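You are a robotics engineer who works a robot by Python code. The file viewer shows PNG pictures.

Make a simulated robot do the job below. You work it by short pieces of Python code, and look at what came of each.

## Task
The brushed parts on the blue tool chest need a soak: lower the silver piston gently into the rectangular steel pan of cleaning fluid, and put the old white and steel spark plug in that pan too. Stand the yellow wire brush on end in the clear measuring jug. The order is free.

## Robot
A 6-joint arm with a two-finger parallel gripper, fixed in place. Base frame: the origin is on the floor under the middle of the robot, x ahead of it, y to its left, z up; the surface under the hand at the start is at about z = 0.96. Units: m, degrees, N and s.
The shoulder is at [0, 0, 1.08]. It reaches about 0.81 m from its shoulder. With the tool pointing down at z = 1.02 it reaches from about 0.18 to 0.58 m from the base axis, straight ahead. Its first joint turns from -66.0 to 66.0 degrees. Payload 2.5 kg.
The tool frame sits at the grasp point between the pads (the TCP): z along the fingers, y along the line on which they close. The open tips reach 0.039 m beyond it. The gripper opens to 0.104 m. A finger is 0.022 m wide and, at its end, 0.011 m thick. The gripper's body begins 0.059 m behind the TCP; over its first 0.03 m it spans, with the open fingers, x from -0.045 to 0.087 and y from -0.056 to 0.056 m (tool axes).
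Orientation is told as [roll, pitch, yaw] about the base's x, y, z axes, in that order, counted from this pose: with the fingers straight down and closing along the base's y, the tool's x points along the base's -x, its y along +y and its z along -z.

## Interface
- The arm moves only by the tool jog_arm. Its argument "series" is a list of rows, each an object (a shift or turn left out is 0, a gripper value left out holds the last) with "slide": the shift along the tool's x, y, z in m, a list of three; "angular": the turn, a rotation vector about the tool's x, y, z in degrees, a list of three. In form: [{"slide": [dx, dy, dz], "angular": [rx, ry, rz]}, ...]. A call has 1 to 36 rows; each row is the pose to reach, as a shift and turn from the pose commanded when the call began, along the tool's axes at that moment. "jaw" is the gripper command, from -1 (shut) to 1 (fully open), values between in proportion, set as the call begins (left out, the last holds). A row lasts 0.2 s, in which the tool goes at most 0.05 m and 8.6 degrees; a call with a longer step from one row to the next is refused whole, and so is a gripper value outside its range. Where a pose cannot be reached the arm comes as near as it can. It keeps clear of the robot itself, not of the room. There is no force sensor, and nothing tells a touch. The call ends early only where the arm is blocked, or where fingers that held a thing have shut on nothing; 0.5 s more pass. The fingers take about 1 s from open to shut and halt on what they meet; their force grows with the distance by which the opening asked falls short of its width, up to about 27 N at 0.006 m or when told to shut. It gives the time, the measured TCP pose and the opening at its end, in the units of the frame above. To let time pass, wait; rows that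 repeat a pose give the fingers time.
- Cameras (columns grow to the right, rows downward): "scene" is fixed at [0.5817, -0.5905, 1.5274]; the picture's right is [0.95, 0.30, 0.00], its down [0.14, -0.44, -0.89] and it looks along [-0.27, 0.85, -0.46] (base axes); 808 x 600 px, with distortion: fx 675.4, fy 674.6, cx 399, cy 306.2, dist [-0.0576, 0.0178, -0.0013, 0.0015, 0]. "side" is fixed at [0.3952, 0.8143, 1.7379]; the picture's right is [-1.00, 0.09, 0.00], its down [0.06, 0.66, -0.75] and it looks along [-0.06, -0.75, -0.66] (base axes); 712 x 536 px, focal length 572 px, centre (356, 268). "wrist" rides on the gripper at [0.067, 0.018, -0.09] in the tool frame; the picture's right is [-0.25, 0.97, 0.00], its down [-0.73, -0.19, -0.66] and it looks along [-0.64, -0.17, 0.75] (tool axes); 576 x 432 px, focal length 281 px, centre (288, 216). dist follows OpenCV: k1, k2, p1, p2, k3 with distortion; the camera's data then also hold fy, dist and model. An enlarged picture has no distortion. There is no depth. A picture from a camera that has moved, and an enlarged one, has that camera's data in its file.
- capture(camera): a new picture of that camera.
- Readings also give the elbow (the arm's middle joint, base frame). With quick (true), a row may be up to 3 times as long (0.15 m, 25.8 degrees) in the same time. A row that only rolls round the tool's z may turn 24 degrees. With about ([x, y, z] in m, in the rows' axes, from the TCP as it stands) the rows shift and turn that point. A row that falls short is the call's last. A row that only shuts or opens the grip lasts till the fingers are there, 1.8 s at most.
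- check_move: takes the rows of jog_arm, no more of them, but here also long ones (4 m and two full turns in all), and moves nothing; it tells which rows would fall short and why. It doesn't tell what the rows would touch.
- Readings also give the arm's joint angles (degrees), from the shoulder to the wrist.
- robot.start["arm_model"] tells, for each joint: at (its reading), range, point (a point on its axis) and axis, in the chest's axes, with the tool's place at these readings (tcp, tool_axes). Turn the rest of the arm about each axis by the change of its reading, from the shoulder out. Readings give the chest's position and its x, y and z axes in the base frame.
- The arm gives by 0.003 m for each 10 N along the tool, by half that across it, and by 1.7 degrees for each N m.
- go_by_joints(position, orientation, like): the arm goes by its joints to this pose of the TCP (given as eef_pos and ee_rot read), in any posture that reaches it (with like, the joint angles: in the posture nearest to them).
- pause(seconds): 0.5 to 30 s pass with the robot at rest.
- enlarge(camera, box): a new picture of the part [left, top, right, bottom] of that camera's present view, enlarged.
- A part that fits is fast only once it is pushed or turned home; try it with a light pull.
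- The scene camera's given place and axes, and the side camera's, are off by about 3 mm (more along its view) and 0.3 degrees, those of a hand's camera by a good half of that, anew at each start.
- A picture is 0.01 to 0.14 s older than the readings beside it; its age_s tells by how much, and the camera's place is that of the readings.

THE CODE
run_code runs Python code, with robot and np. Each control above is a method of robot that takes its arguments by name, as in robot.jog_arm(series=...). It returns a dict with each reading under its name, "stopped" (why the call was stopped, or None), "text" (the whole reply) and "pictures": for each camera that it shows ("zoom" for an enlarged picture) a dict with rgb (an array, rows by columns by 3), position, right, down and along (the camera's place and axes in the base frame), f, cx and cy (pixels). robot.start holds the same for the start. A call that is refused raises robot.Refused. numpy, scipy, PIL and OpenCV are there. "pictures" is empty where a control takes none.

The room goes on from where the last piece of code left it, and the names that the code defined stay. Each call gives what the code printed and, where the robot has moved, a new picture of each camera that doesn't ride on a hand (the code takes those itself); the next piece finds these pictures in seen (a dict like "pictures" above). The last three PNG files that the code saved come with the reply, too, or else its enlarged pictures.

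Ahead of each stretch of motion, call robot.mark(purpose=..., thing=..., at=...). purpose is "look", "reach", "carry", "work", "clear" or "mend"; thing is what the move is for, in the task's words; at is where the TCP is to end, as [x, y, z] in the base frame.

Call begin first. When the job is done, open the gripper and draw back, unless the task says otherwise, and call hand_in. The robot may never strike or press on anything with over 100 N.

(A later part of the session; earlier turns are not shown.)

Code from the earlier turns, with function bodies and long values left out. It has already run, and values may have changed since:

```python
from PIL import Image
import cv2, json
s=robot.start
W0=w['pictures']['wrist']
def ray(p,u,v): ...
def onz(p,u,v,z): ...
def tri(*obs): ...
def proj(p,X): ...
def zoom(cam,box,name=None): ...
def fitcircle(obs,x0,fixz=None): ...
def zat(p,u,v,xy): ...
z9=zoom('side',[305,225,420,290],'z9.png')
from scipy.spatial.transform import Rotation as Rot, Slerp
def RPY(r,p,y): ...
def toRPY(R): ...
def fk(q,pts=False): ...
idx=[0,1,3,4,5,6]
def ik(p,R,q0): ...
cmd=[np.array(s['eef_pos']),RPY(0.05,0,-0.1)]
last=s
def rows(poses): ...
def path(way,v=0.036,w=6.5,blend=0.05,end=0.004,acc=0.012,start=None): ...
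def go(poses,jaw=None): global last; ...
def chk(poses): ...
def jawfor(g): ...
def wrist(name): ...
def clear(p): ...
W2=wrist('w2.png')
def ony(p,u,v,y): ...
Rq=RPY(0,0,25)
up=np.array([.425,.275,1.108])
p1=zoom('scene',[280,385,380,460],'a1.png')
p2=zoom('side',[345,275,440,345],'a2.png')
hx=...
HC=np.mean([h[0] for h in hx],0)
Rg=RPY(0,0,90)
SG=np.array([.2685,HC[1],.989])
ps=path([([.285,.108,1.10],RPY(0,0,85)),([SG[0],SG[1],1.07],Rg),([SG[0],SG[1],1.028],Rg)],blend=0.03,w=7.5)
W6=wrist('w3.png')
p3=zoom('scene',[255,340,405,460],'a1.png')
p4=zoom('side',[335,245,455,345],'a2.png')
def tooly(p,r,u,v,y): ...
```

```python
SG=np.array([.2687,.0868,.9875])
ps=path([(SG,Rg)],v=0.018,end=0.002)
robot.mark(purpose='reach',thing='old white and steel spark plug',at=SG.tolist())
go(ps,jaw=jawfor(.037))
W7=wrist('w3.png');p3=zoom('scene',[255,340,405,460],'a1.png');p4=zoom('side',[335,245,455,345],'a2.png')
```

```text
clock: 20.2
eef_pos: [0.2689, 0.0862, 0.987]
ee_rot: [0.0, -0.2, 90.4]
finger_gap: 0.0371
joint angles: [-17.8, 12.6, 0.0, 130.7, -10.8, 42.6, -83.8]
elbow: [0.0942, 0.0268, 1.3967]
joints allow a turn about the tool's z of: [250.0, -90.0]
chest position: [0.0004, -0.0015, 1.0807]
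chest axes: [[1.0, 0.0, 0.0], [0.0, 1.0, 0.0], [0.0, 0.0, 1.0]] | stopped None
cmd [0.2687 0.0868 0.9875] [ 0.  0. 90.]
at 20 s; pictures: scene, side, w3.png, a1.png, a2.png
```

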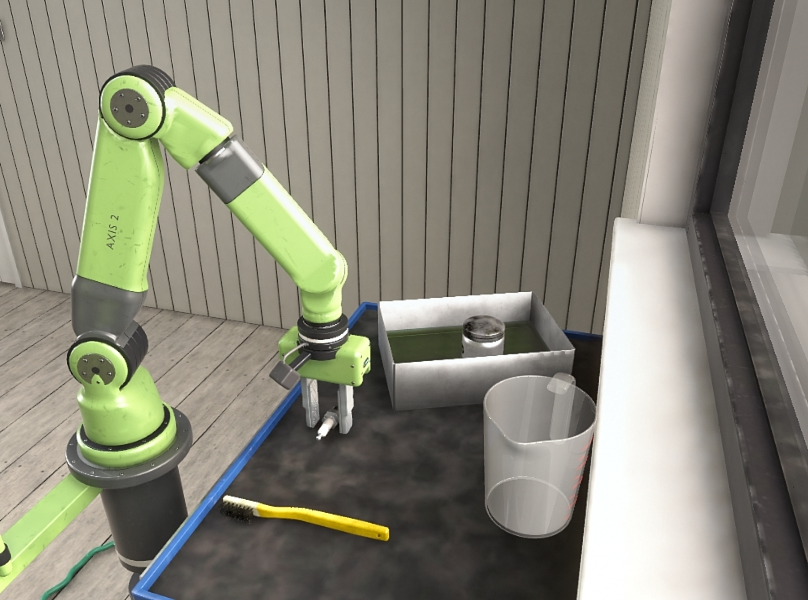

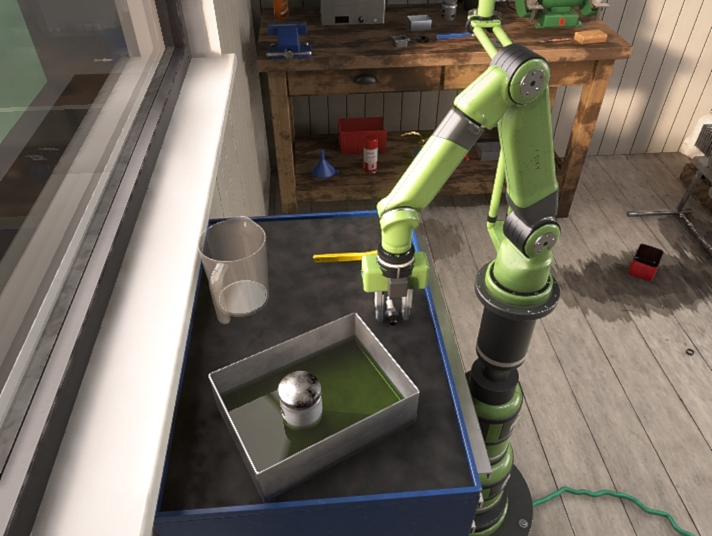

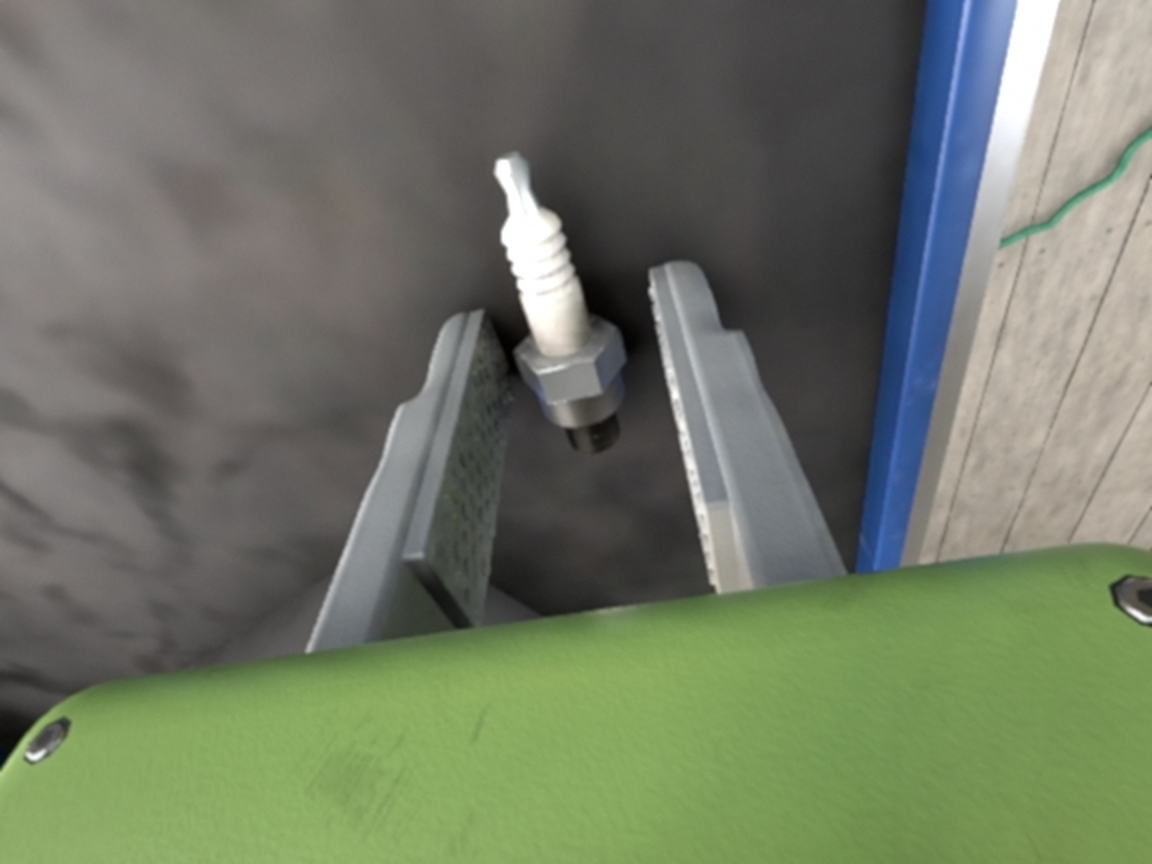

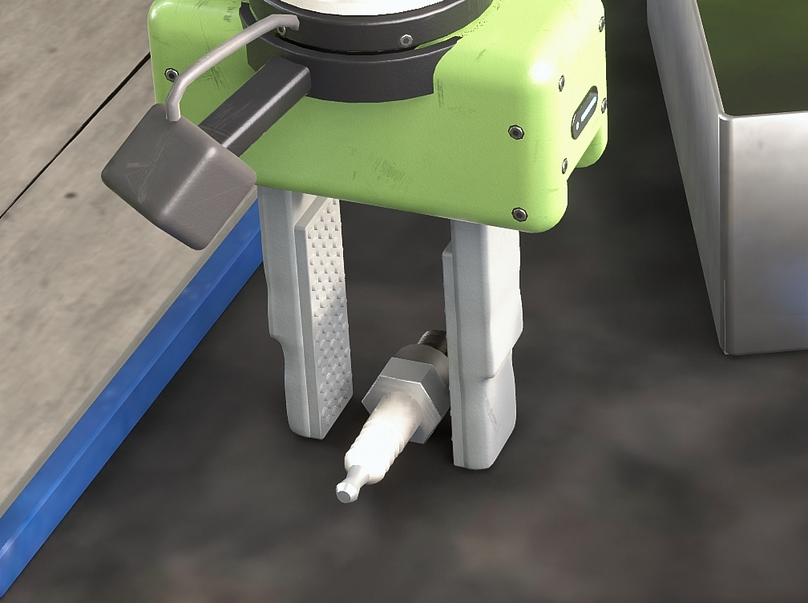

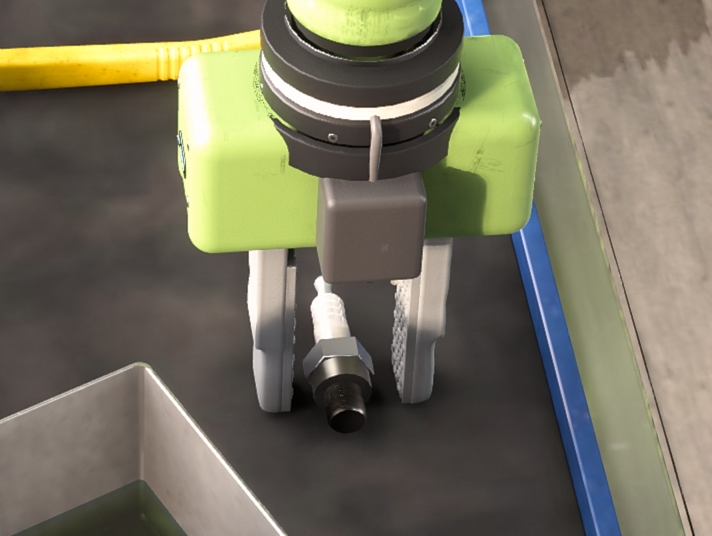

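```python
go([tuple(cmd)],jaw=-1)
W8=wrist('w3.png');p3=zoom('scene',[255,340,405,460],'a1.png');p4=zoom('side',[335,245,455,345],'a2.png')
```

```text
clock: 21.0
eef_pos: [0.269, 0.0862, 0.9869]
ee_rot: [0.0, -0.2, 90.4]
finger_gap: 0.024
joint angles: [-17.8, 12.6, 0.0, 130.7, -10.8, 42.5, -83.8]
elbow: [0.0942, 0.0268, 1.3967]
joints allow a turn about the tool's z of: [250.0, -90.0]
chest position: [0.0004, -0.0015, 1.0807]
chest axes: [[1.0, 0.0, 0.0], [0.0, 1.0, 0.0], [0.0, 0.0, 1.0]] | stopped None
cmd [0.2687 0.0868 0.9875] [ 0.  0. 90.]
at 21 s; pictures: scene, side, w3.png, a1.png, a2.png
```

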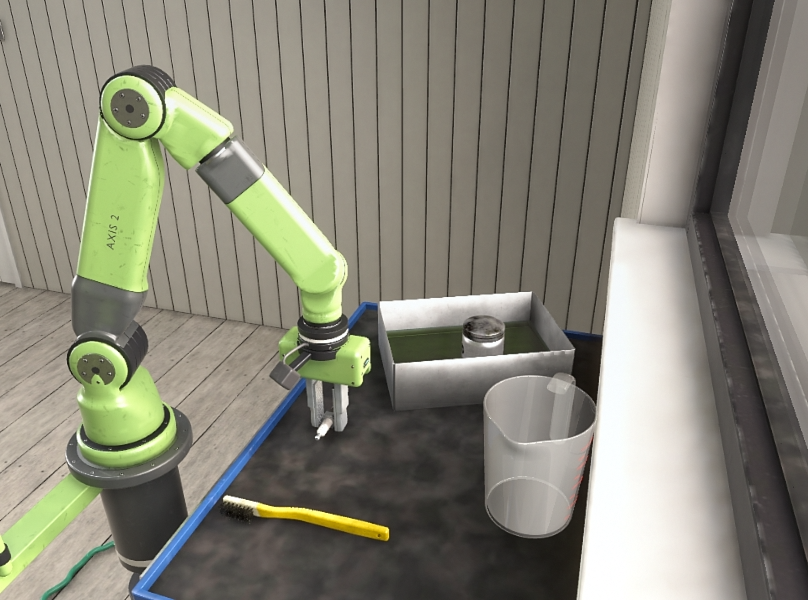

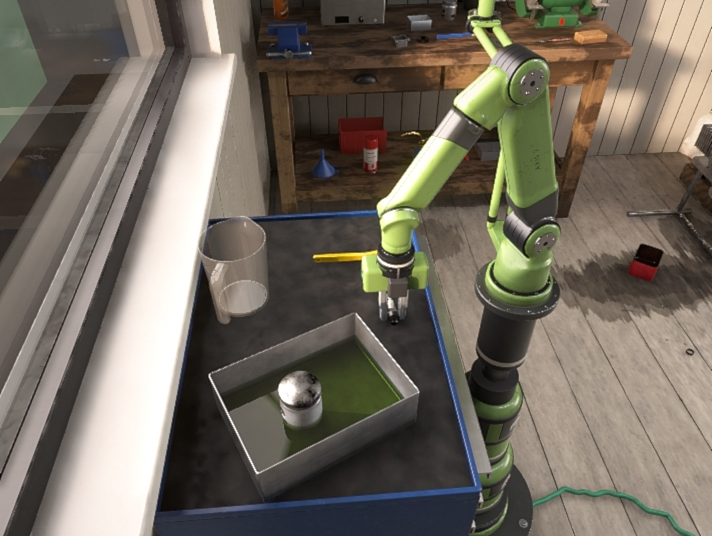

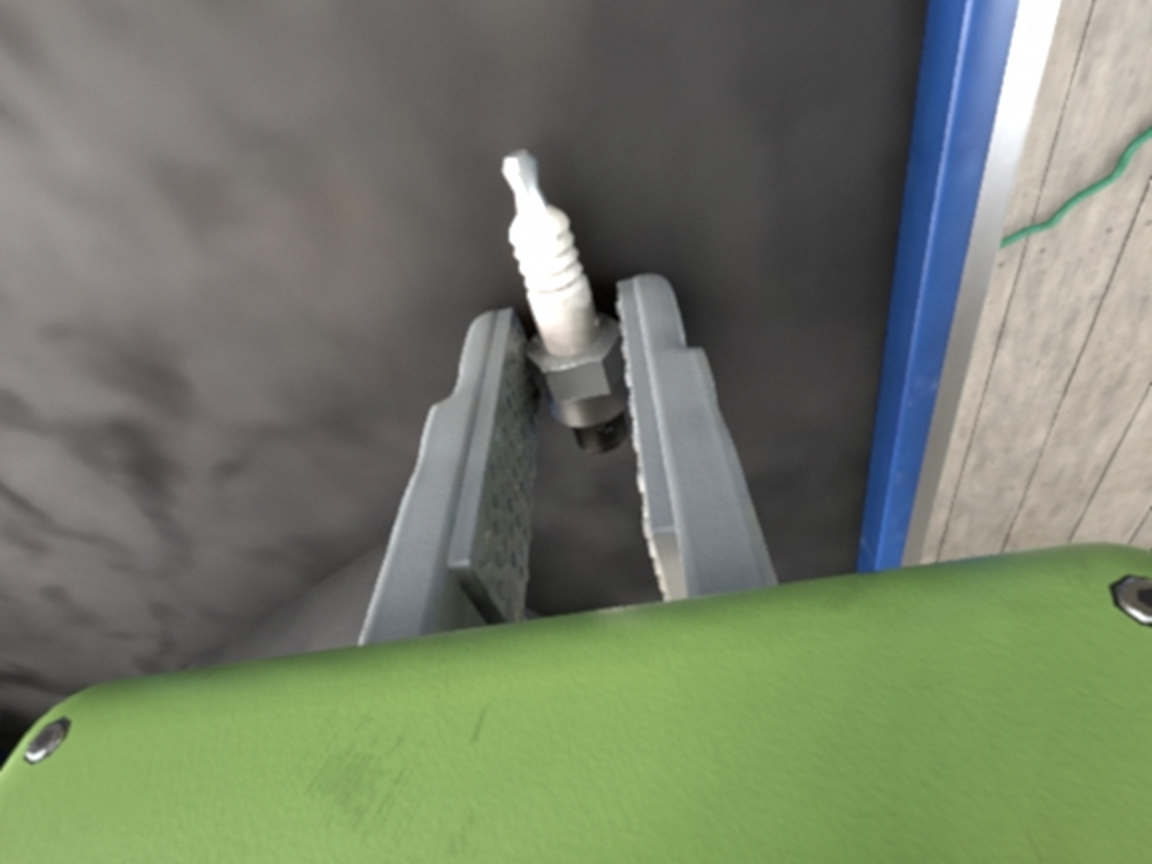

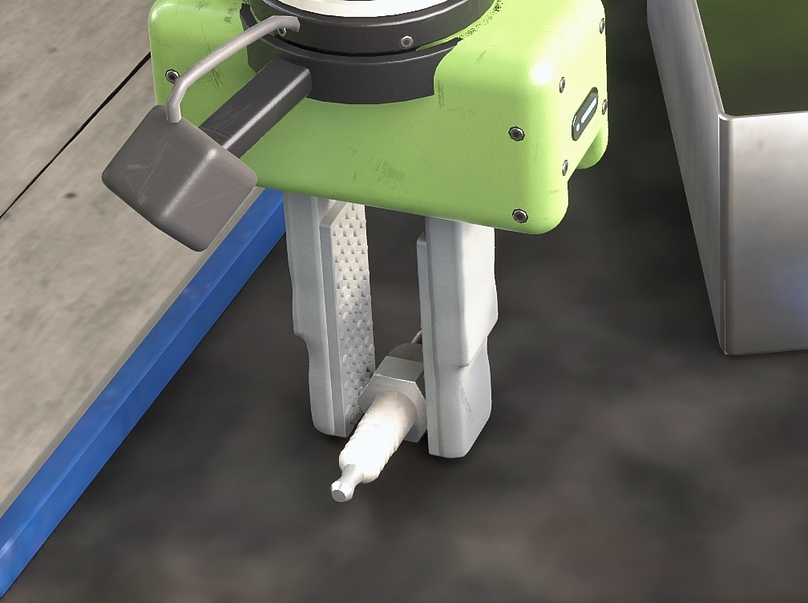

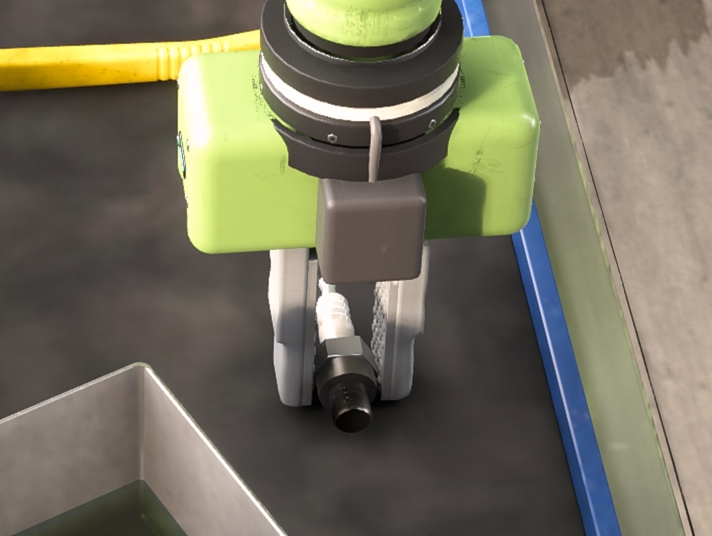

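```python
Rs=RPY(0,0,62);SP=np.array([.353,.255,.9917])
ps=path([([.270,.090,1.095],Rg),([SP[0],SP[1],1.100],Rs),([SP[0],SP[1],1.062],Rs)],blend=0.03,v=0.03,acc=0.009)
print([np.round(p,3) for p,_ in ps]);chk(ps)
robot.mark(purpose='carry',thing='old white and steel spark plug',at=SP.tolist())
go(ps)
W9=wrist('w3.png');p4=zoom('side',[250,280,440,440],'a2.png')
```

```text
[array([0.269, 0.087, 0.996]), array([0.269, 0.088, 1.013]), array([0.269, 0.088, 1.039]), array([0.27 , 0.089, 1.068]), array([0.274, 0.098, 1.089]), array([0.285, 0.119, 1.096]), array([0.298, 0.146, 1.097]), array([0.311, 0.172, 1.097]), array([0.325, 0.199, 1.098]), array([0.338, 0.225, 1.099]), array([0.348, 0.245, 1.095]), array([0.352, 0.253, 1.084]), array([0.353, 0.255, 1.075]), array([0.353, 0.255, 1.067]), array([0.353, 0.255, 1.062])]
15 every row is in reach
clock: 24.4
eef_pos: [0.3518, 0.2545, 1.0626]
ee_rot: [0.0, -0.2, 62.5]
finger_gap: 0.024
joint angles: [-35.9, 27.6, 0.0, 87.3, -21.4, 76.6, -48.2]
elbow: [0.1452, 0.1027, 1.3628]
joints allow a turn about the tool's z of: [220.0, -120.0]
chest position: [0.0004, -0.0015, 1.0807]
chest axes: [[1.0, 0.0, 0.0], [0.0, 1.0, 0.0], [0.0, 0.0, 1.0]] | stopped None
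cmd [0.353 0.255 1.062] [ 0.  0. 62.]
at 24 s; pictures: scene, side, w3.png, a2.png
```

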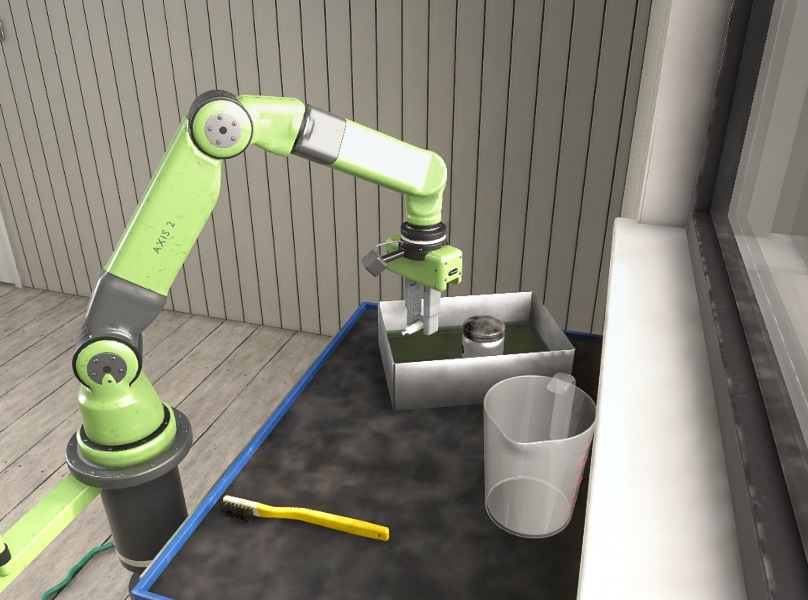

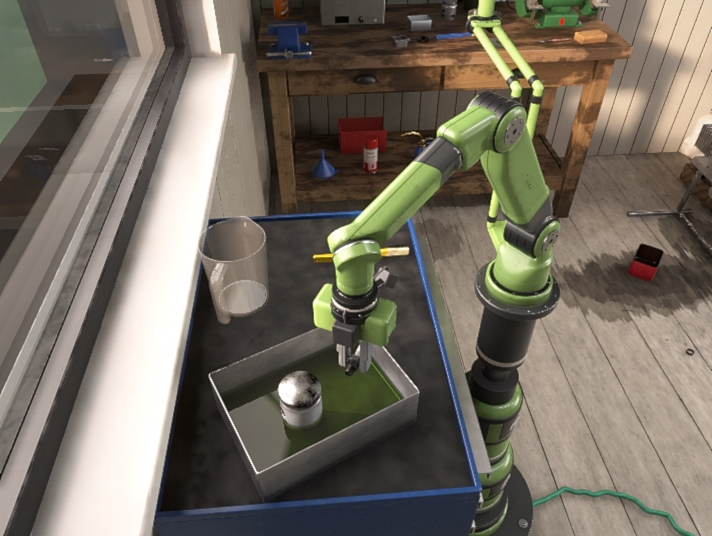

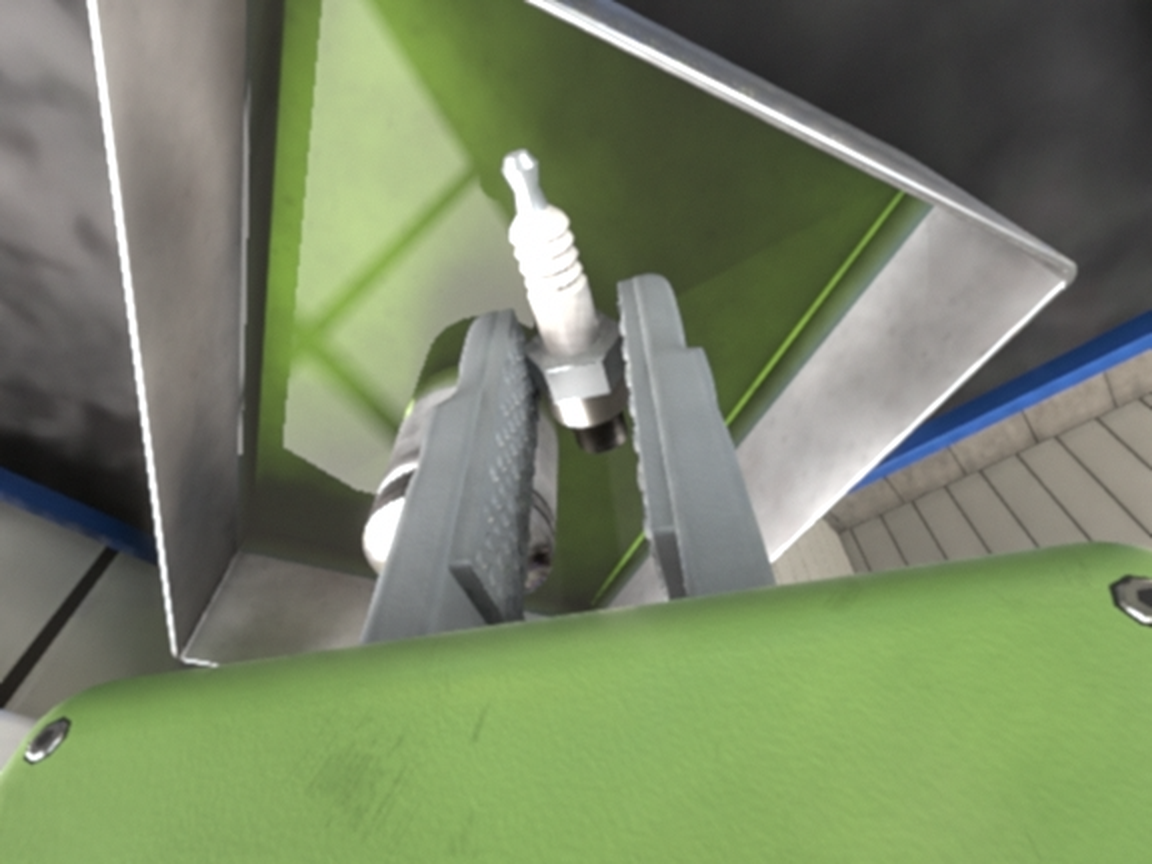

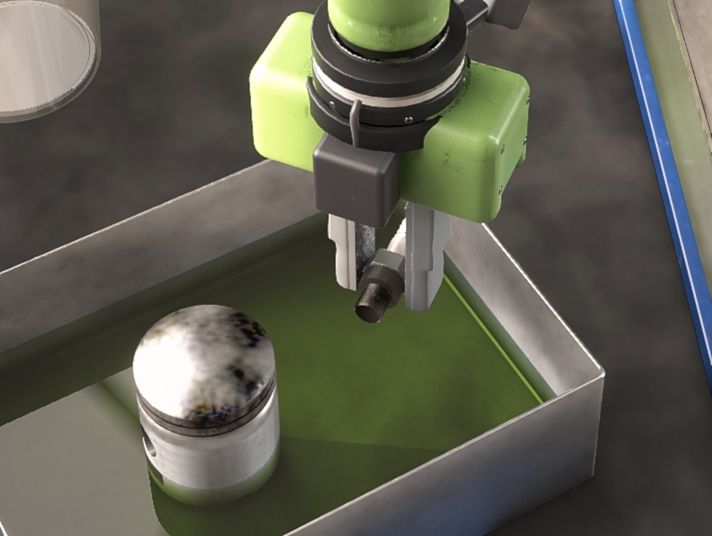

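```python
SP=np.array([.3545,.256,.9918])
robot.mark(purpose='carry',thing='old white and steel spark plug',at=SP.tolist())
r=go(path([(SP,Rs)],v=0.012,end=0.0015,acc=0.005))
assert r['stopped'] is None and r['eef_pos'][2]<.996
up=np.array([.3545,.256,1.085])
robot.mark(purpose='clear',thing='old white and steel spark plug',at=up.tolist())
go([tuple(cmd)],jaw=jawfor(.034))
go(path([(up,Rs)],v=0.02,end=0.008,acc=0.006))
W9=wrist('w3.png');p4=zoom('side',[250,280,440,440],'a2.png');z8b=zoom('scene',[210,470,400,560],'z8.png')
```

```text
clock: 26.6
eef_pos: [0.3533, 0.2552, 0.9937]
ee_rot: [0.0, -0.2, 62.5]
finger_gap: 0.024
joint angles: [-35.8, 33.2, 0.0, 93.7, -16.5, 62.0, -43.5]
elbow: [0.1676, 0.118, 1.3413]
joints allow a turn about the tool's z of: [210.0, -130.0]
chest position: [0.0004, -0.0015, 1.0807]
chest axes: [[1.0, 0.0, 0.0], [0.0, 1.0, 0.0], [0.0, 0.0, 1.0]] | stopped None
cmd [0.3545 0.256  0.9918] [ 0.  0. 62.]
clock: 27.4
eef_pos: [0.3533, 0.2552, 0.9937]
ee_rot: [-0.1, -0.1, 62.1]
finger_gap: 0.0338
joint angles: [-35.8, 33.2, 0.0, 93.7, -16.5, 62.0, -43.0]
elbow: [0.1676, 0.118, 1.3413]
joints allow a turn about the tool's z of: [210.0, -130.0]
chest position: [0.0004, -0.0015, 1.0807]
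chest axes: [[1.0, 0.0, 0.0], [0.0, 1.0, 0.0], [0.0, 0.0, 1.0]] | stopped None
cmd [0.3545 0.256  0.9918] [ 0.  0. 62.]
clock: 29.2
eef_pos: [0.3536, 0.2566, 1.0853]
ee_rot: [-0.1, -0.1, 62.1]
finger_gap: 0.0338
joint angles: [-35.8, 26.8, 0.0, 83.5, -23.5, 82.3, -49.8]
elbow: [0.1417, 0.1024, 1.3638]
joints allow a turn about the tool's z of: [220.0, -120.0]
chest position: [0.0004, -0.0015, 1.0807]
chest axes: [[1.0, 0.0, 0.0], [0.0, 1.0, 0.0], [0.0, 0.0, 1.0]] | stopped None
cmd [0.3545 0.256  1.085 ] [ 0.  0. 62.]
at 29 s; pictures: scene, side, w3.png, a2.png, z8.png
```

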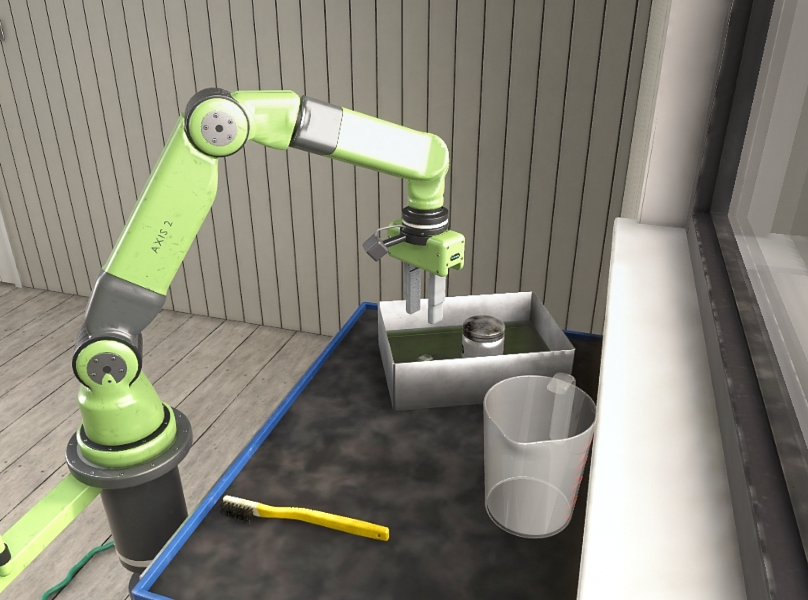

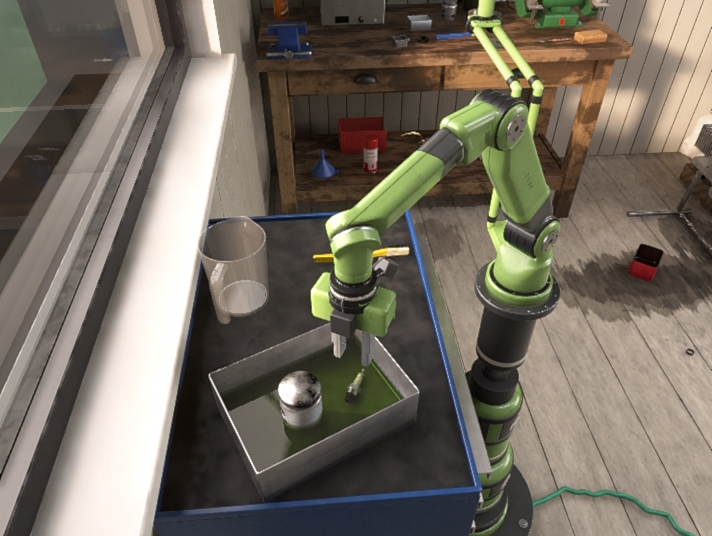

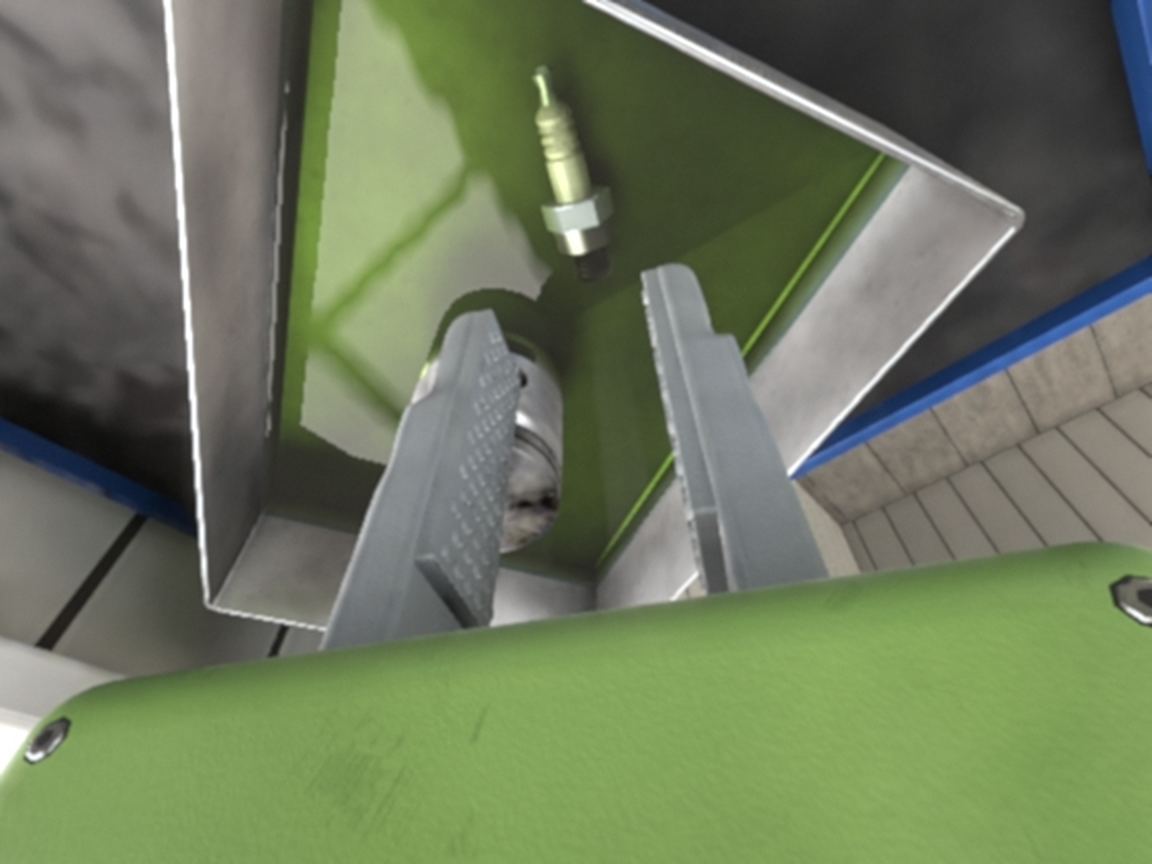

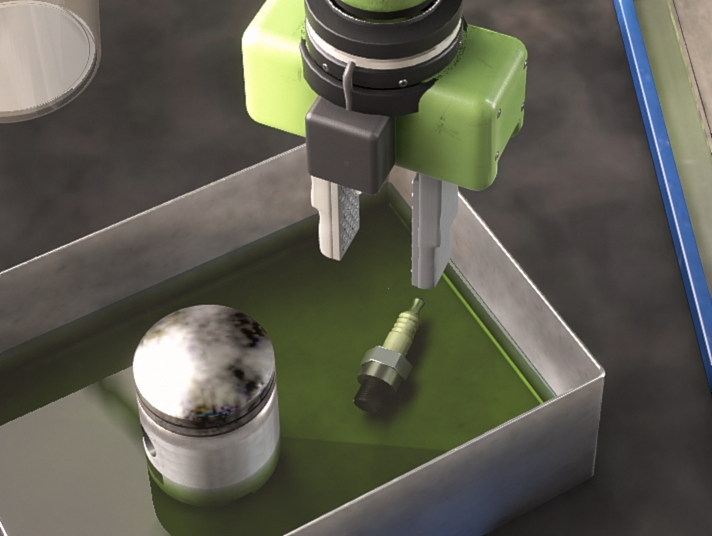

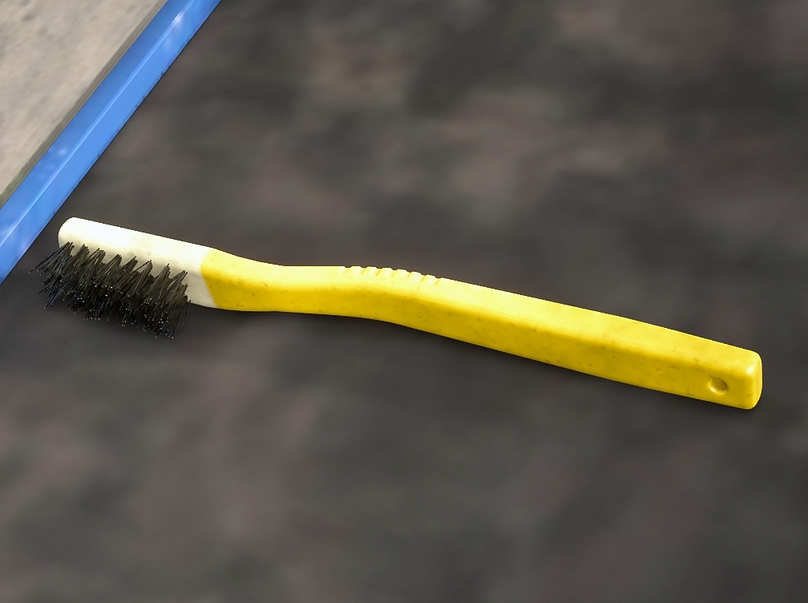

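```python
def ortho(p,z,x0=.19,x1=.43,y0=-.125,y1=-.055,res=.0002):
    xs=np.arange(x0,x1,res);ys=np.arange(y1,y0,-res);X,Y=np.meshgrid(xs,ys)
    uv=proj(p,np.c_[X.ravel(),Y.ravel(),np.full(X.size,z)]).astype('float32').reshape(X.shape+(2,))
    im=cv2.remap(p['rgb'],uv[...,0],uv[...,1],cv2.INTER_CUBIC).copy()
    for x in np.arange(.2,.43,.02):
        u=int((x-x0)/res);cv2.line(im,(u,0),(u,im.shape[0]),(0,200,255),1);cv2.putText(im,'%.2f'%x,(u+2,12),0,.4,(0,255,255))
    for y in np.arange(-.12,-.055,.01):
        v=int((y1-y)/res);cv2.line(im,(0,v),(im.shape[1],v),(0,200,255),1);cv2.putText(im,'%.2f'%y,(0,v-2),0,.4,(0,255,255))
    return im
Image.fromarray(np.vstack([ortho(z8b,.974),ortho(z9,.974),ortho(W2,.974)])).save('o.png')
qn=np.array(last['joint angles'])
def toolR(az,el,xup):
    az,el=np.radians([az,el]);z=np.array([np.cos(az)*np.cos(el),np.sin(az)*np.cos(el),-np.sin(el)])
    x=np.array([0,0,1.])-z*z[2];x/=np.linalg.norm(x)
    if not xup:x=-x
    return np.c_[x,np.cross(z,x),z]
rng=np.random.default_rng(0)
def sols(p,R):
    out=[]
    for k in range(14):
        q=np.array([0,30,0,90,rng.uniform(-160,160),rng.uniform(-150,150),rng.uniform(-170,170)]);q,e=ik(p,R,q)
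        if e<.5 and not any(np.abs(q-o).max()<2 for o in out):out.append(np.round(q))
    return out
for xup in (True,False):
  for az in (-60,-30,0,30,60,90):
    for el in (15,35):
        R=toolR(az,el,xup);print(xup,az,el,[o[idx].tolist() for o in sols(np.array([.546,.013,1.13]),R)],[o[idx].tolist() for o in sols(np.array([.546,.013,1.28]),R)])
```

```text
True -60 15 [[-23.0, 42.0, 81.0, 126.0, -91.0, 147.0], [-23.0, 42.0, 81.0, -108.0, 91.0, -86.0]] [[-23.0, 35.0, 61.0, -106.0, 98.0, -116.0], [-23.0, 35.0, 61.0, 134.0, -98.0, 124.0]]
True -60 35 [[-19.0, 38.0, 73.0, 144.0, -82.0, 126.0], [-19.0, 38.0, 73.0, -83.0, 82.0, -102.0]] [[-19.0, 39.0, 40.0, -87.0, 107.0, -139.0], [-19.0, 39.0, 40.0, 160.0, -106.0, 108.0]]
True -30 15 [[-17.0, 28.0, 107.0, -128.0, 58.0, -58.0], [-17.0, 28.0, 107.0, 83.0, -58.0, 153.0]] [[-17.0, 17.0, 90.0, -100.0, 53.0, -94.0], [-17.0, 17.0, 90.0, 108.0, -53.0, 113.0]]
True -30 35 [[-14.0, 25.0, 96.0, 119.0, -43.0, 108.0], [-14.0, 25.0, 96.0, -83.0, 43.0, -94.0]] [[-14.0, 20.0, 72.0, -62.0, 62.0, -136.0], [-14.0, 20.0, 72.0, 151.0, -62.0, 77.0]]
True 0 15 [[-2.0, 22.0, 118.0, 14.0, -41.0, -172.0]] [[-2.0, 10.0, 100.0, -159.0, 6.0, -24.0], [-2.0, 10.0, 100.0, 24.0, -6.0, 160.0]]
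True 0 35 [[-2.0, 20.0, 105.0, 100.0, -2.0, 82.0], [-2.0, 20.0, 105.0, -80.0, 2.0, -99.0]] []
True 30 15 [[13.0, 27.0, 109.0, -49.0, -56.0, -125.0], [13.0, 27.0, 109.0, 102.0, 56.0, 25.0]] [[13.0, 16.0, 92.0, 75.0, 48.0, 67.0], [13.0, 16.0, 92.0, -80.0, -48.0, -87.0]]
True 30 35 [[10.0, 24.0, 98.0, 64.0, 39.0, 73.0], [10.0, 24.0, 98.0, -96.0, -39.0, -86.0]] [[10.0, 19.0, 73.0, -120.0, -58.0, -42.0], [10.0, 19.0, 73.0, 28.0, 58.0, 107.0]]
True 60 15 [[20.0, 40.0, 84.0, -72.0, -87.0, -96.0], [20.0, 40.0, 84.0, 57.0, 87.0, 33.0]] [[20.0, 33.0, 65.0, 48.0, 94.0, 57.0], [20.0, 33.0, 65.0, -76.0, -94.0, -67.0]]
True 60 35 [[16.0, 37.0, 76.0, 38.0, 79.0, 56.0], [16.0, 37.0, 76.0, -98.0, -79.0, -80.0]] [[16.0, 36.0, 44.0, 22.0, 102.0, 74.0], [16.0, 36.0, 44.0, -95.0, -102.0, -43.0]]
True 90 15 [[19.0, 63.0, 37.0, -60.0, -133.0, -56.0], [19.0, 63.0, 37.0, 22.0, 133.0, 26.0]] []
True 90 35 [[16.0, 59.0, 31.0, 7.0, 129.0, 34.0], [16.0, 59.0, 31.0, -80.0, -129.0, -53.0]] []
False -60 15 [[-23.0, 42.0, 81.0, -108.0, 91.0, 94.0], [-23.0, 42.0, 81.0, 126.0, -91.0, -33.0]] [[-23.0, 35.0, 61.0, 134.0, -98.0, -56.0], [-23.0, 35.0, 61.0, -106.0, 98.0, 64.0]]
False -60 35 [[-19.0, 38.0, 73.0, -83.0, 82.0, 78.0], [-19.0, 38.0, 73.0, 144.0, -82.0, -54.0]] [[-19.0, 39.0, 40.0, 160.0, -107.0, -72.0], [-19.0, 39.0, 40.0, -87.0, 107.0, 41.0]]
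False -30 15 [[-17.0, 28.0, 107.0, 83.0, -58.0, -27.0], [-17.0, 28.0, 107.0, -128.0, 58.0, 122.0]] [[-17.0, 17.0, 90.0, 108.0, -53.0, -67.0], [-17.0, 17.0, 90.0, -100.0, 53.0, 86.0]]
False -30 35 [[-14.0, 25.0, 96.0, 119.0, -43.0, -72.0], [-14.0, 25.0, 96.0, -83.0, 43.0, 86.0]] [[-14.0, 20.0, 72.0, -62.0, 62.0, 44.0], [-14.0, 20.0, 72.0, 151.0, -62.0, -103.0]]
False 0 15 [[-2.0, 22.0, 118.0, 14.0, -41.0, 8.0]] [[-2.0, 10.0, 100.0, 24.0, -6.0, -20.0]]
False 0 35 [[-2.0, 20.0, 105.0, 100.0, -2.0, -98.0], [-2.0, 20.0, 105.0, -81.0, 2.0, 81.0]] [[-2.0, 14.0, 81.0, -12.0, 35.0, -5.0]]
False 30 15 [[13.0, 27.0, 109.0, -49.0, -56.0, 55.0], [13.0, 27.0, 109.0, 102.0, 56.0, -155.0]] [[13.0, 16.0, 92.0, -80.0, -48.0, 93.0], [13.0, 16.0, 92.0, 75.0, 48.0, -113.0]]
False 30 35 [[10.0, 24.0, 98.0, -96.0, -39.0, 94.0], [10.0, 24.0, 98.0, 64.0, 39.0, -107.0]] [[10.0, 19.0, 73.0, -120.0, -58.0, 138.0], [10.0, 19.0, 73.0, 28.0, 58.0, -73.0]]
False 60 15 [[20.0, 40.0, 84.0, -72.0, -87.0, 84.0], [20.0, 40.0, 84.0, 57.0, 87.0, -147.0]] [[20.0, 33.0, 65.0, 48.0, 94.0, -123.0], [20.0, 33.0, 65.0, -76.0, -94.0, 113.0]]
False 60 35 [[16.0, 37.0, 76.0, 38.0, 79.0, -124.0], [16.0, 37.0, 76.0, -98.0, -79.0, 100.0]] [[16.0, 36.0, 44.0, 22.0, 102.0, -106.0], [16.0, 36.0, 44.0, -95.0, -102.0, 137.0]]
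False 90 15 [[19.0, 63.0, 37.0, -60.0, -133.0, 124.0], [19.0, 63.0, 37.0, 22.0, 133.0, -154.0]] []
False 90 35 [[16.0, 59.0, 31.0, 7.0, 129.0, -146.0], [16.0, 59.0, 31.0, -80.0, -129.0, 127.0]] []
at 29 s; pictures: o.png
```

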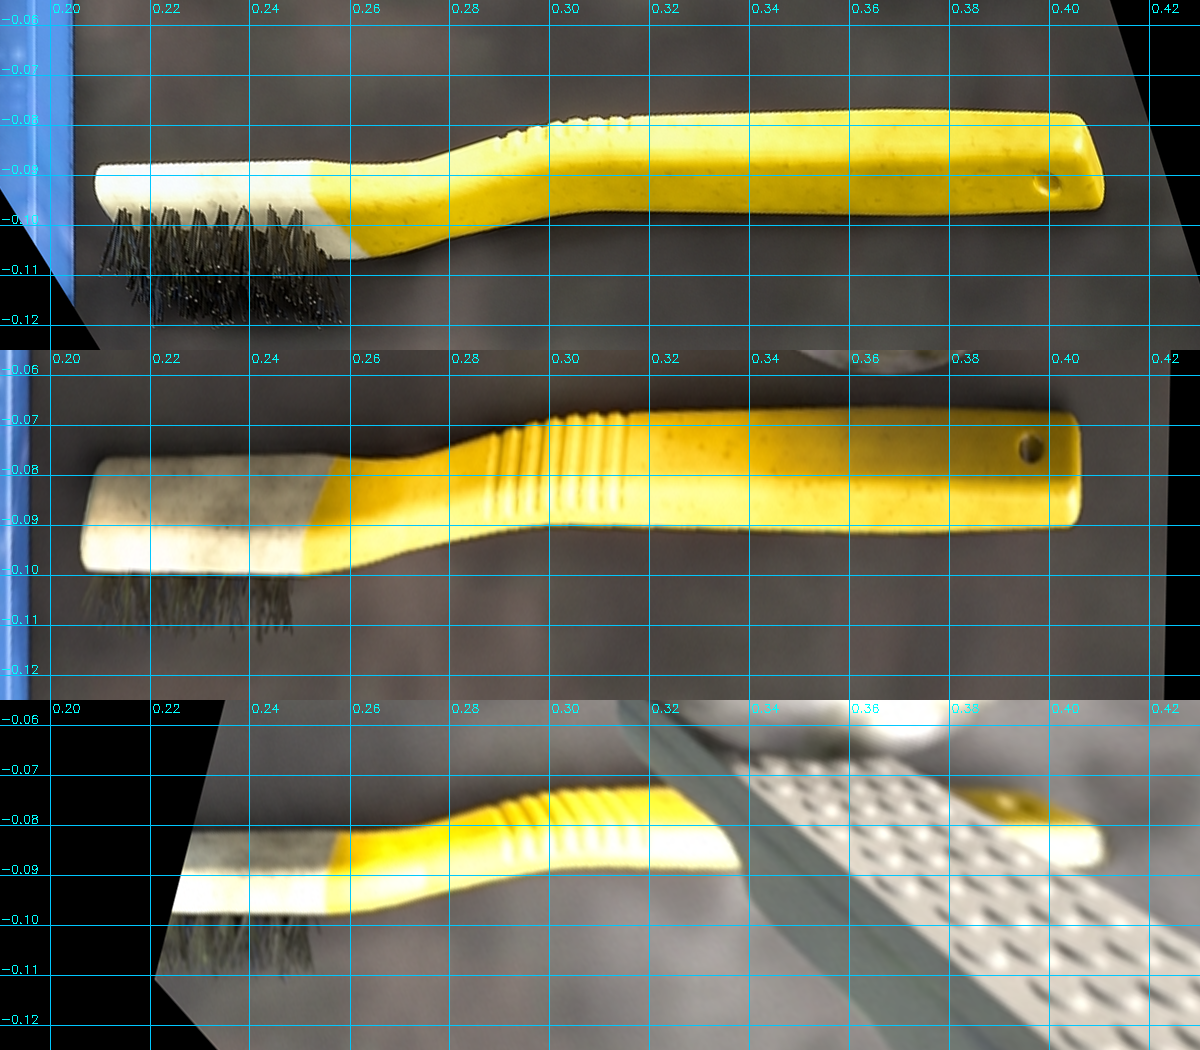

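```python
ext=lambda g:0.039-0.22*(0.104-g)
beta=22;Rb=RPY(0,beta,0)
tipc=np.array([.383,-.0835,.9622+.011*np.sin(np.radians(beta))])
BG=tipc-Rb[:,2]*ext(.019);print(BG)
JC=np.array([.5463,.013]);th=np.linspace(0,2*np.pi,80)
jug=np.array([[JC[0]+r*np.cos(t),JC[1]+r*np.sin(t),z] for z,r in zip(np.linspace(.963,1.107,20),np.linspace(.05,.0586,20)) for t in th]+[[.533,-.058,1.106],[.522,-.05,1.106],[.545,-.052,1.106]]+[[.562,.105,z] for z in np.linspace(1,1.1,6)])
boxes=[([-.024,-.057,-.115],[.024,.057,-.059]),([-.046,-.018,-.11],[-.02,.018,-.07]),([.03,-.003,-.125],[.102,.042,-.075]),([-.012,-.03,-.06],[.012,.03,.022]),([-.035,-.035,-.18],[.035,.035,-.11]),([-.045,-.045,-.25],[.045,.045,-.18])]
def dist(p,R,pts):
    L=(pts-p)@R
    return min(np.linalg.norm(L-np.clip(L,a,b),axis=1).min() for a,b in boxes)
print('hand-jug at grasp',dist(BG,Rb,jug))
bw=np.array([[x,y,z] for x,ys in ((.208,(-.088,-.110)),(.255,(-.088,-.110)),(.30,(-.079,-.088)),(.33,(-.079,-.088)),(.345,(-.079,-.088)),(.353,(-.079,-.088)),(.36,(-.079,-.088)),(.407,(-.079,-.088))) for y in ys for z in (.961,.974)])
bt=(bw-BG)@Rb;foot_t=(np.array([.208,-.0925,.9675])-BG)@Rb
qg,_=ik(BG,Rb,qn);print(qg)
def plan(az,lean):
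    Rj=toolR(az,beta+lean,False);dh=np.array([np.cos(np.radians(az)),np.sin(np.radians(az)),0]);lat=Rj[:,1]
    F=np.r_[JC,.969]+dh*.009-lat*.009
    PJ=F-Rj@foot_t
    sl=Slerp([0,1],Rot.from_matrix([Rb,Rj]))
    way=[(BG+[0,0,.05],sl(.03).as_matrix()),(np.array([.455,-.035,1.265]),sl(.68).as_matrix()),(PJ+[-.06,0,.172],sl(.9).as_matrix()),(PJ+[0,0,.175],Rj),(PJ+[0,0,.135],Rj)]
    return PJ,Rj,path(way,start=(BG,Rb),v=.032,w=6.5,blend=.035,acc=.009)
for az in (-10,-20,-30):
    PJ,Rj,ps=plan(az,15);ps2=path([(PJ,Rj)],start=ps[-1],v=.02);q=qg;print(az,PJ,len(ps))
    for p,R in (ps+ps2)[::2]+[ps2[-1]]:
        q,e=ik(p,R,q);b=bt@R.T+p
        print(np.round(q[idx]),round(e,2),'hand',round(dist(p,R,jug),3),'brush',round(np.linalg.norm(b[:,None]-jug[None],axis=2).min(),3),np.round(R@foot_t+p,3))
```

```text
[ 0.3906 -0.0835  0.9851]
hand-jug at grasp 0.030182661971998932
[ 10.1066  41.347    0.      83.337  -31.2394  91.9756 -35.8871]
-10 [0.5849 0.0062 1.1499] 20
[ 10.  40.  83. -32.  93. -36.] 0.0 hand 0.035 brush 0.116 [ 0.208 -0.092  0.974]
[ 10.  35.  82. -33.  97. -38.] 0.0 hand 0.049 brush 0.11 [ 0.212 -0.09   1.006]
[  9.  27.  82. -30.  94. -35.] 0.0 hand 0.065 brush 0.086 [ 0.235 -0.076  1.031]
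[  7.  20.  80. -27.  89. -30.] 0.0 hand 0.062 brush 0.068 [ 0.268 -0.061  1.054]
[  5.  14.  78. -26.  83. -24.] 0.0 hand 0.092 brush 0.095 [ 0.31  -0.047  1.081]
[  2.  12.  74. -26.  77. -17.] 0.0 hand 0.135 brush 0.1 [ 0.361 -0.032  1.112]
[ -2.  14.  67. -28.  70.  -7.] 0.0 hand 0.172 brush 0.056 [ 0.432 -0.009  1.134]
[ -5.  21.  58. -31.  63.   0.] 0.0 hand 0.194 brush 0.039 [0.512 0.003 1.145]
[ -5.  23.  60. -31.  54.   6.] 0.0 hand 0.166 brush 0.034 [0.55  0.003 1.126]
[ -5.  23.  64. -31.  49.   9.] 0.0 hand 0.148 brush 0.028 [0.554 0.003 1.109]
[ -5.  23.  67. -31.  46.  12.] 0.0 hand 0.135 brush 0.027 [0.554 0.003 1.095]
[ -5.  22.  75. -32.  38.  18.] 0.0 hand 0.101 brush 0.02 [0.554 0.003 1.06 ]
[ -5.  23.  82. -36.  30.  27.] 0.0 hand 0.066 brush 0.018 [0.554 0.003 1.024]
[ -5.  24.  87. -42.  23.  37.] 0.0 hand 0.037 brush 0.012 [0.554 0.003 0.99 ]
[ -5.  25.  89. -47.  21.  44.] 0.0 hand 0.025 brush 0.007 [0.554 0.003 0.973]
[ -5.  25.  90. -49.  20.  46.] 0.0 hand 0.02 brush 0.006 [0.554 0.003 0.969]
-20 [ 0.5832 -0.0004  1.1499] 20
[ 10.  40.  83. -32.  93. -36.] 0.0 hand 0.035 brush 0.116 [ 0.208 -0.092  0.974]
[ 10.  36.  82. -33.  97. -37.] 0.0 hand 0.049 brush 0.11 [ 0.212 -0.088  1.006]
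[  9.  27.  82. -31.  94. -32.] 0.0 hand 0.063 brush 0.087 [ 0.234 -0.072  1.031]
[  6.  20.  80. -30.  89. -25.] 0.0 hand 0.061 brush 0.069 [ 0.267 -0.055  1.053]
[  4.  15.  78. -30.  84. -17.] 0.0 hand 0.088 brush 0.094 [ 0.307 -0.04   1.08 ]
[ -0.  12.  73. -32.  79.  -8.] 0.0 hand 0.132 brush 0.1 [ 0.358 -0.025  1.111]
[ -5.  15.  65. -38.  74.   3.] 0.0 hand 0.172 brush 0.058 [ 0.429 -0.006  1.134]
[ -7.  22.  56. -43.  69.  12.] 0.0 hand 0.193 brush 0.038 [0.51  0.003 1.145]
[ -8.  25.  57. -44.  61.  19.] 0.0 hand 0.166 brush 0.033 [0.548 0.002 1.126]
[ -8.  25.  61. -45.  57.  23.] 0.0 hand 0.148 brush 0.028 [0.552 0.001 1.109]
[ -8.  24.  65. -45.  53.  26.] 0.0 hand 0.135 brush 0.027 [0.552 0.001 1.095]
[ -8.  24.  73. -48.  46.  34.] 0.0 hand 0.101 brush 0.02 [0.552 0.001 1.06 ]
[ -8.  25.  79. -52.  39.  44.] 0.0 hand 0.066 brush 0.018 [0.552 0.001 1.024]
[ -8.  26.  85. -58.  34.  54.] 0.0 hand 0.037 brush 0.012 [0.552 0.001 0.99 ]
[ -8.  27.  87. -62.  31.  60.] 0.0 hand 0.025 brush 0.008 [0.552 0.001 0.973]
[ -8.  27.  88. -63.  31.  62.] 0.0 hand 0.02 brush 0.006 [0.552 0.001 0.969]
-30 [ 0.5803 -0.0066  1.1499] 20
[ 10.  40.  83. -32.  93. -36.] 0.0 hand 0.035 brush 0.116 [ 0.208 -0.092  0.975]
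[ 10.  35.  82. -33.  97. -37.] 0.0 hand 0.048 brush 0.11 [ 0.212 -0.087  1.006]
[  8.  27.  82. -32.  94. -30.] 0.0 hand 0.06 brush 0.088 [ 0.233 -0.068  1.031]
[  6.  21.  80. -32.  90. -21.] 0.0 hand 0.06 brush 0.07 [ 0.265 -0.049  1.053]
[  2.  16.  77. -34.  86. -11.] 0.0 hand 0.084 brush 0.093 [ 0.305 -0.032  1.079]
[ -2.  13.  72. -39.  83.  -1.] 0.0 hand 0.127 brush 0.1 [ 0.352 -0.019  1.108]
[ -7.  17.  63. -47.  80.  11.] 0.0 hand 0.169 brush 0.062 [ 0.424 -0.003  1.133]
[-10.  25.  52. -54.  77.  19.] 0.0 hand 0.193 brush 0.037 [0.507 0.003 1.145]
[-10.  28.  52. -56.  71.  27.] 0.0 hand 0.166 brush 0.033 [0.546 0.001 1.126]
[-10.  28.  56. -56.  67.  31.] 0.0 hand 0.148 brush 0.028 [0.55  0.001 1.109]
[-10.  27.  60. -56.  64.  35.] 0.0 hand 0.135 brush 0.027 [0.55  0.001 1.095]
[-10.  26.  69. -58.  57.  44.] 0.0 hand 0.101 brush 0.021 [0.55  0.001 1.06 ]
[-10.  27.  76. -62.  50.  53.] 0.0 hand 0.066 brush 0.018 [0.55  0.001 1.024]
[-10.  28.  81. -66.  46.  62.] 0.0 hand 0.037 brush 0.012 [0.55  0.001 0.99 ]
[-10.  29.  83. -69.  44.  67.] 0.0 hand 0.025 brush 0.008 [0.55  0.001 0.973]
[-10.  29.  84. -70.  43.  68.] 0.0 hand 0.02 brush 0.006 [0.55  0.001 0.969]
at 29 s; pictures: none, as the robot has not moved
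```

```python
ps=path([([.358,.10,1.105],RPY(0,6,35)),([.375,-.07,1.09],RPY(0,20,3)),(BG+[0,0,.06],Rb),(BG+[0,0,.03],Rb)],blend=.035,w=7.5)
print(min(dist(p,R,jug) for p,R in ps),[np.round(p,3) for p,_ in ps]);chk(ps)
robot.mark(purpose='reach',thing='yellow wire brush',at=BG.tolist())
go(ps,jaw=jawfor(.021))
W10=wrist('w3.png');q1=zoom('scene',[290,440,450,560],'a1.png');q2=zoom('side',[270,190,390,280],'a2.png')
```

```text
0.04048020439159327 [array([0.355, 0.247, 1.086]), array([0.355, 0.226, 1.089]), array([0.356, 0.195, 1.093]), array([0.357, 0.161, 1.097]), array([0.357, 0.126, 1.102]), array([0.359, 0.092, 1.103]), array([0.362, 0.057, 1.101]), array([0.366, 0.023, 1.098]), array([ 0.369, -0.012,  1.095]), array([ 0.373, -0.045,  1.091]), array([ 0.379, -0.07 ,  1.077]), array([ 0.386, -0.079,  1.055]), array([ 0.389, -0.082,  1.038]), array([ 0.39 , -0.083,  1.027]), array([ 0.39 , -0.083,  1.02 ]), array([ 0.391, -0.083,  1.015])]
16 every row is in reach
clock: 32.8
eef_pos: [0.3918, -0.0828, 1.015]
ee_rot: [0.1, 21.8, 0.1]
finger_gap: 0.0205
joint angles: [10.1, 38.8, 0.0, 81.1, -33.5, 98.0, -38.9]
elbow: [0.2252, -0.0411, 1.32]
joints allow a turn about the tool's z of: [210.0, -130.0]
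chest position: [0.0004, -0.0015, 1.0807]
chest axes: [[1.0, 0.0, 0.0], [0.0, 1.0, 0.0], [0.0, 0.0, 1.0]] | stopped None
cmd [ 0.3906 -0.0835  1.0151] [ 0. 22.  0.]
at 33 s; pictures: scene, side, w3.png, a1.png, a2.png
```

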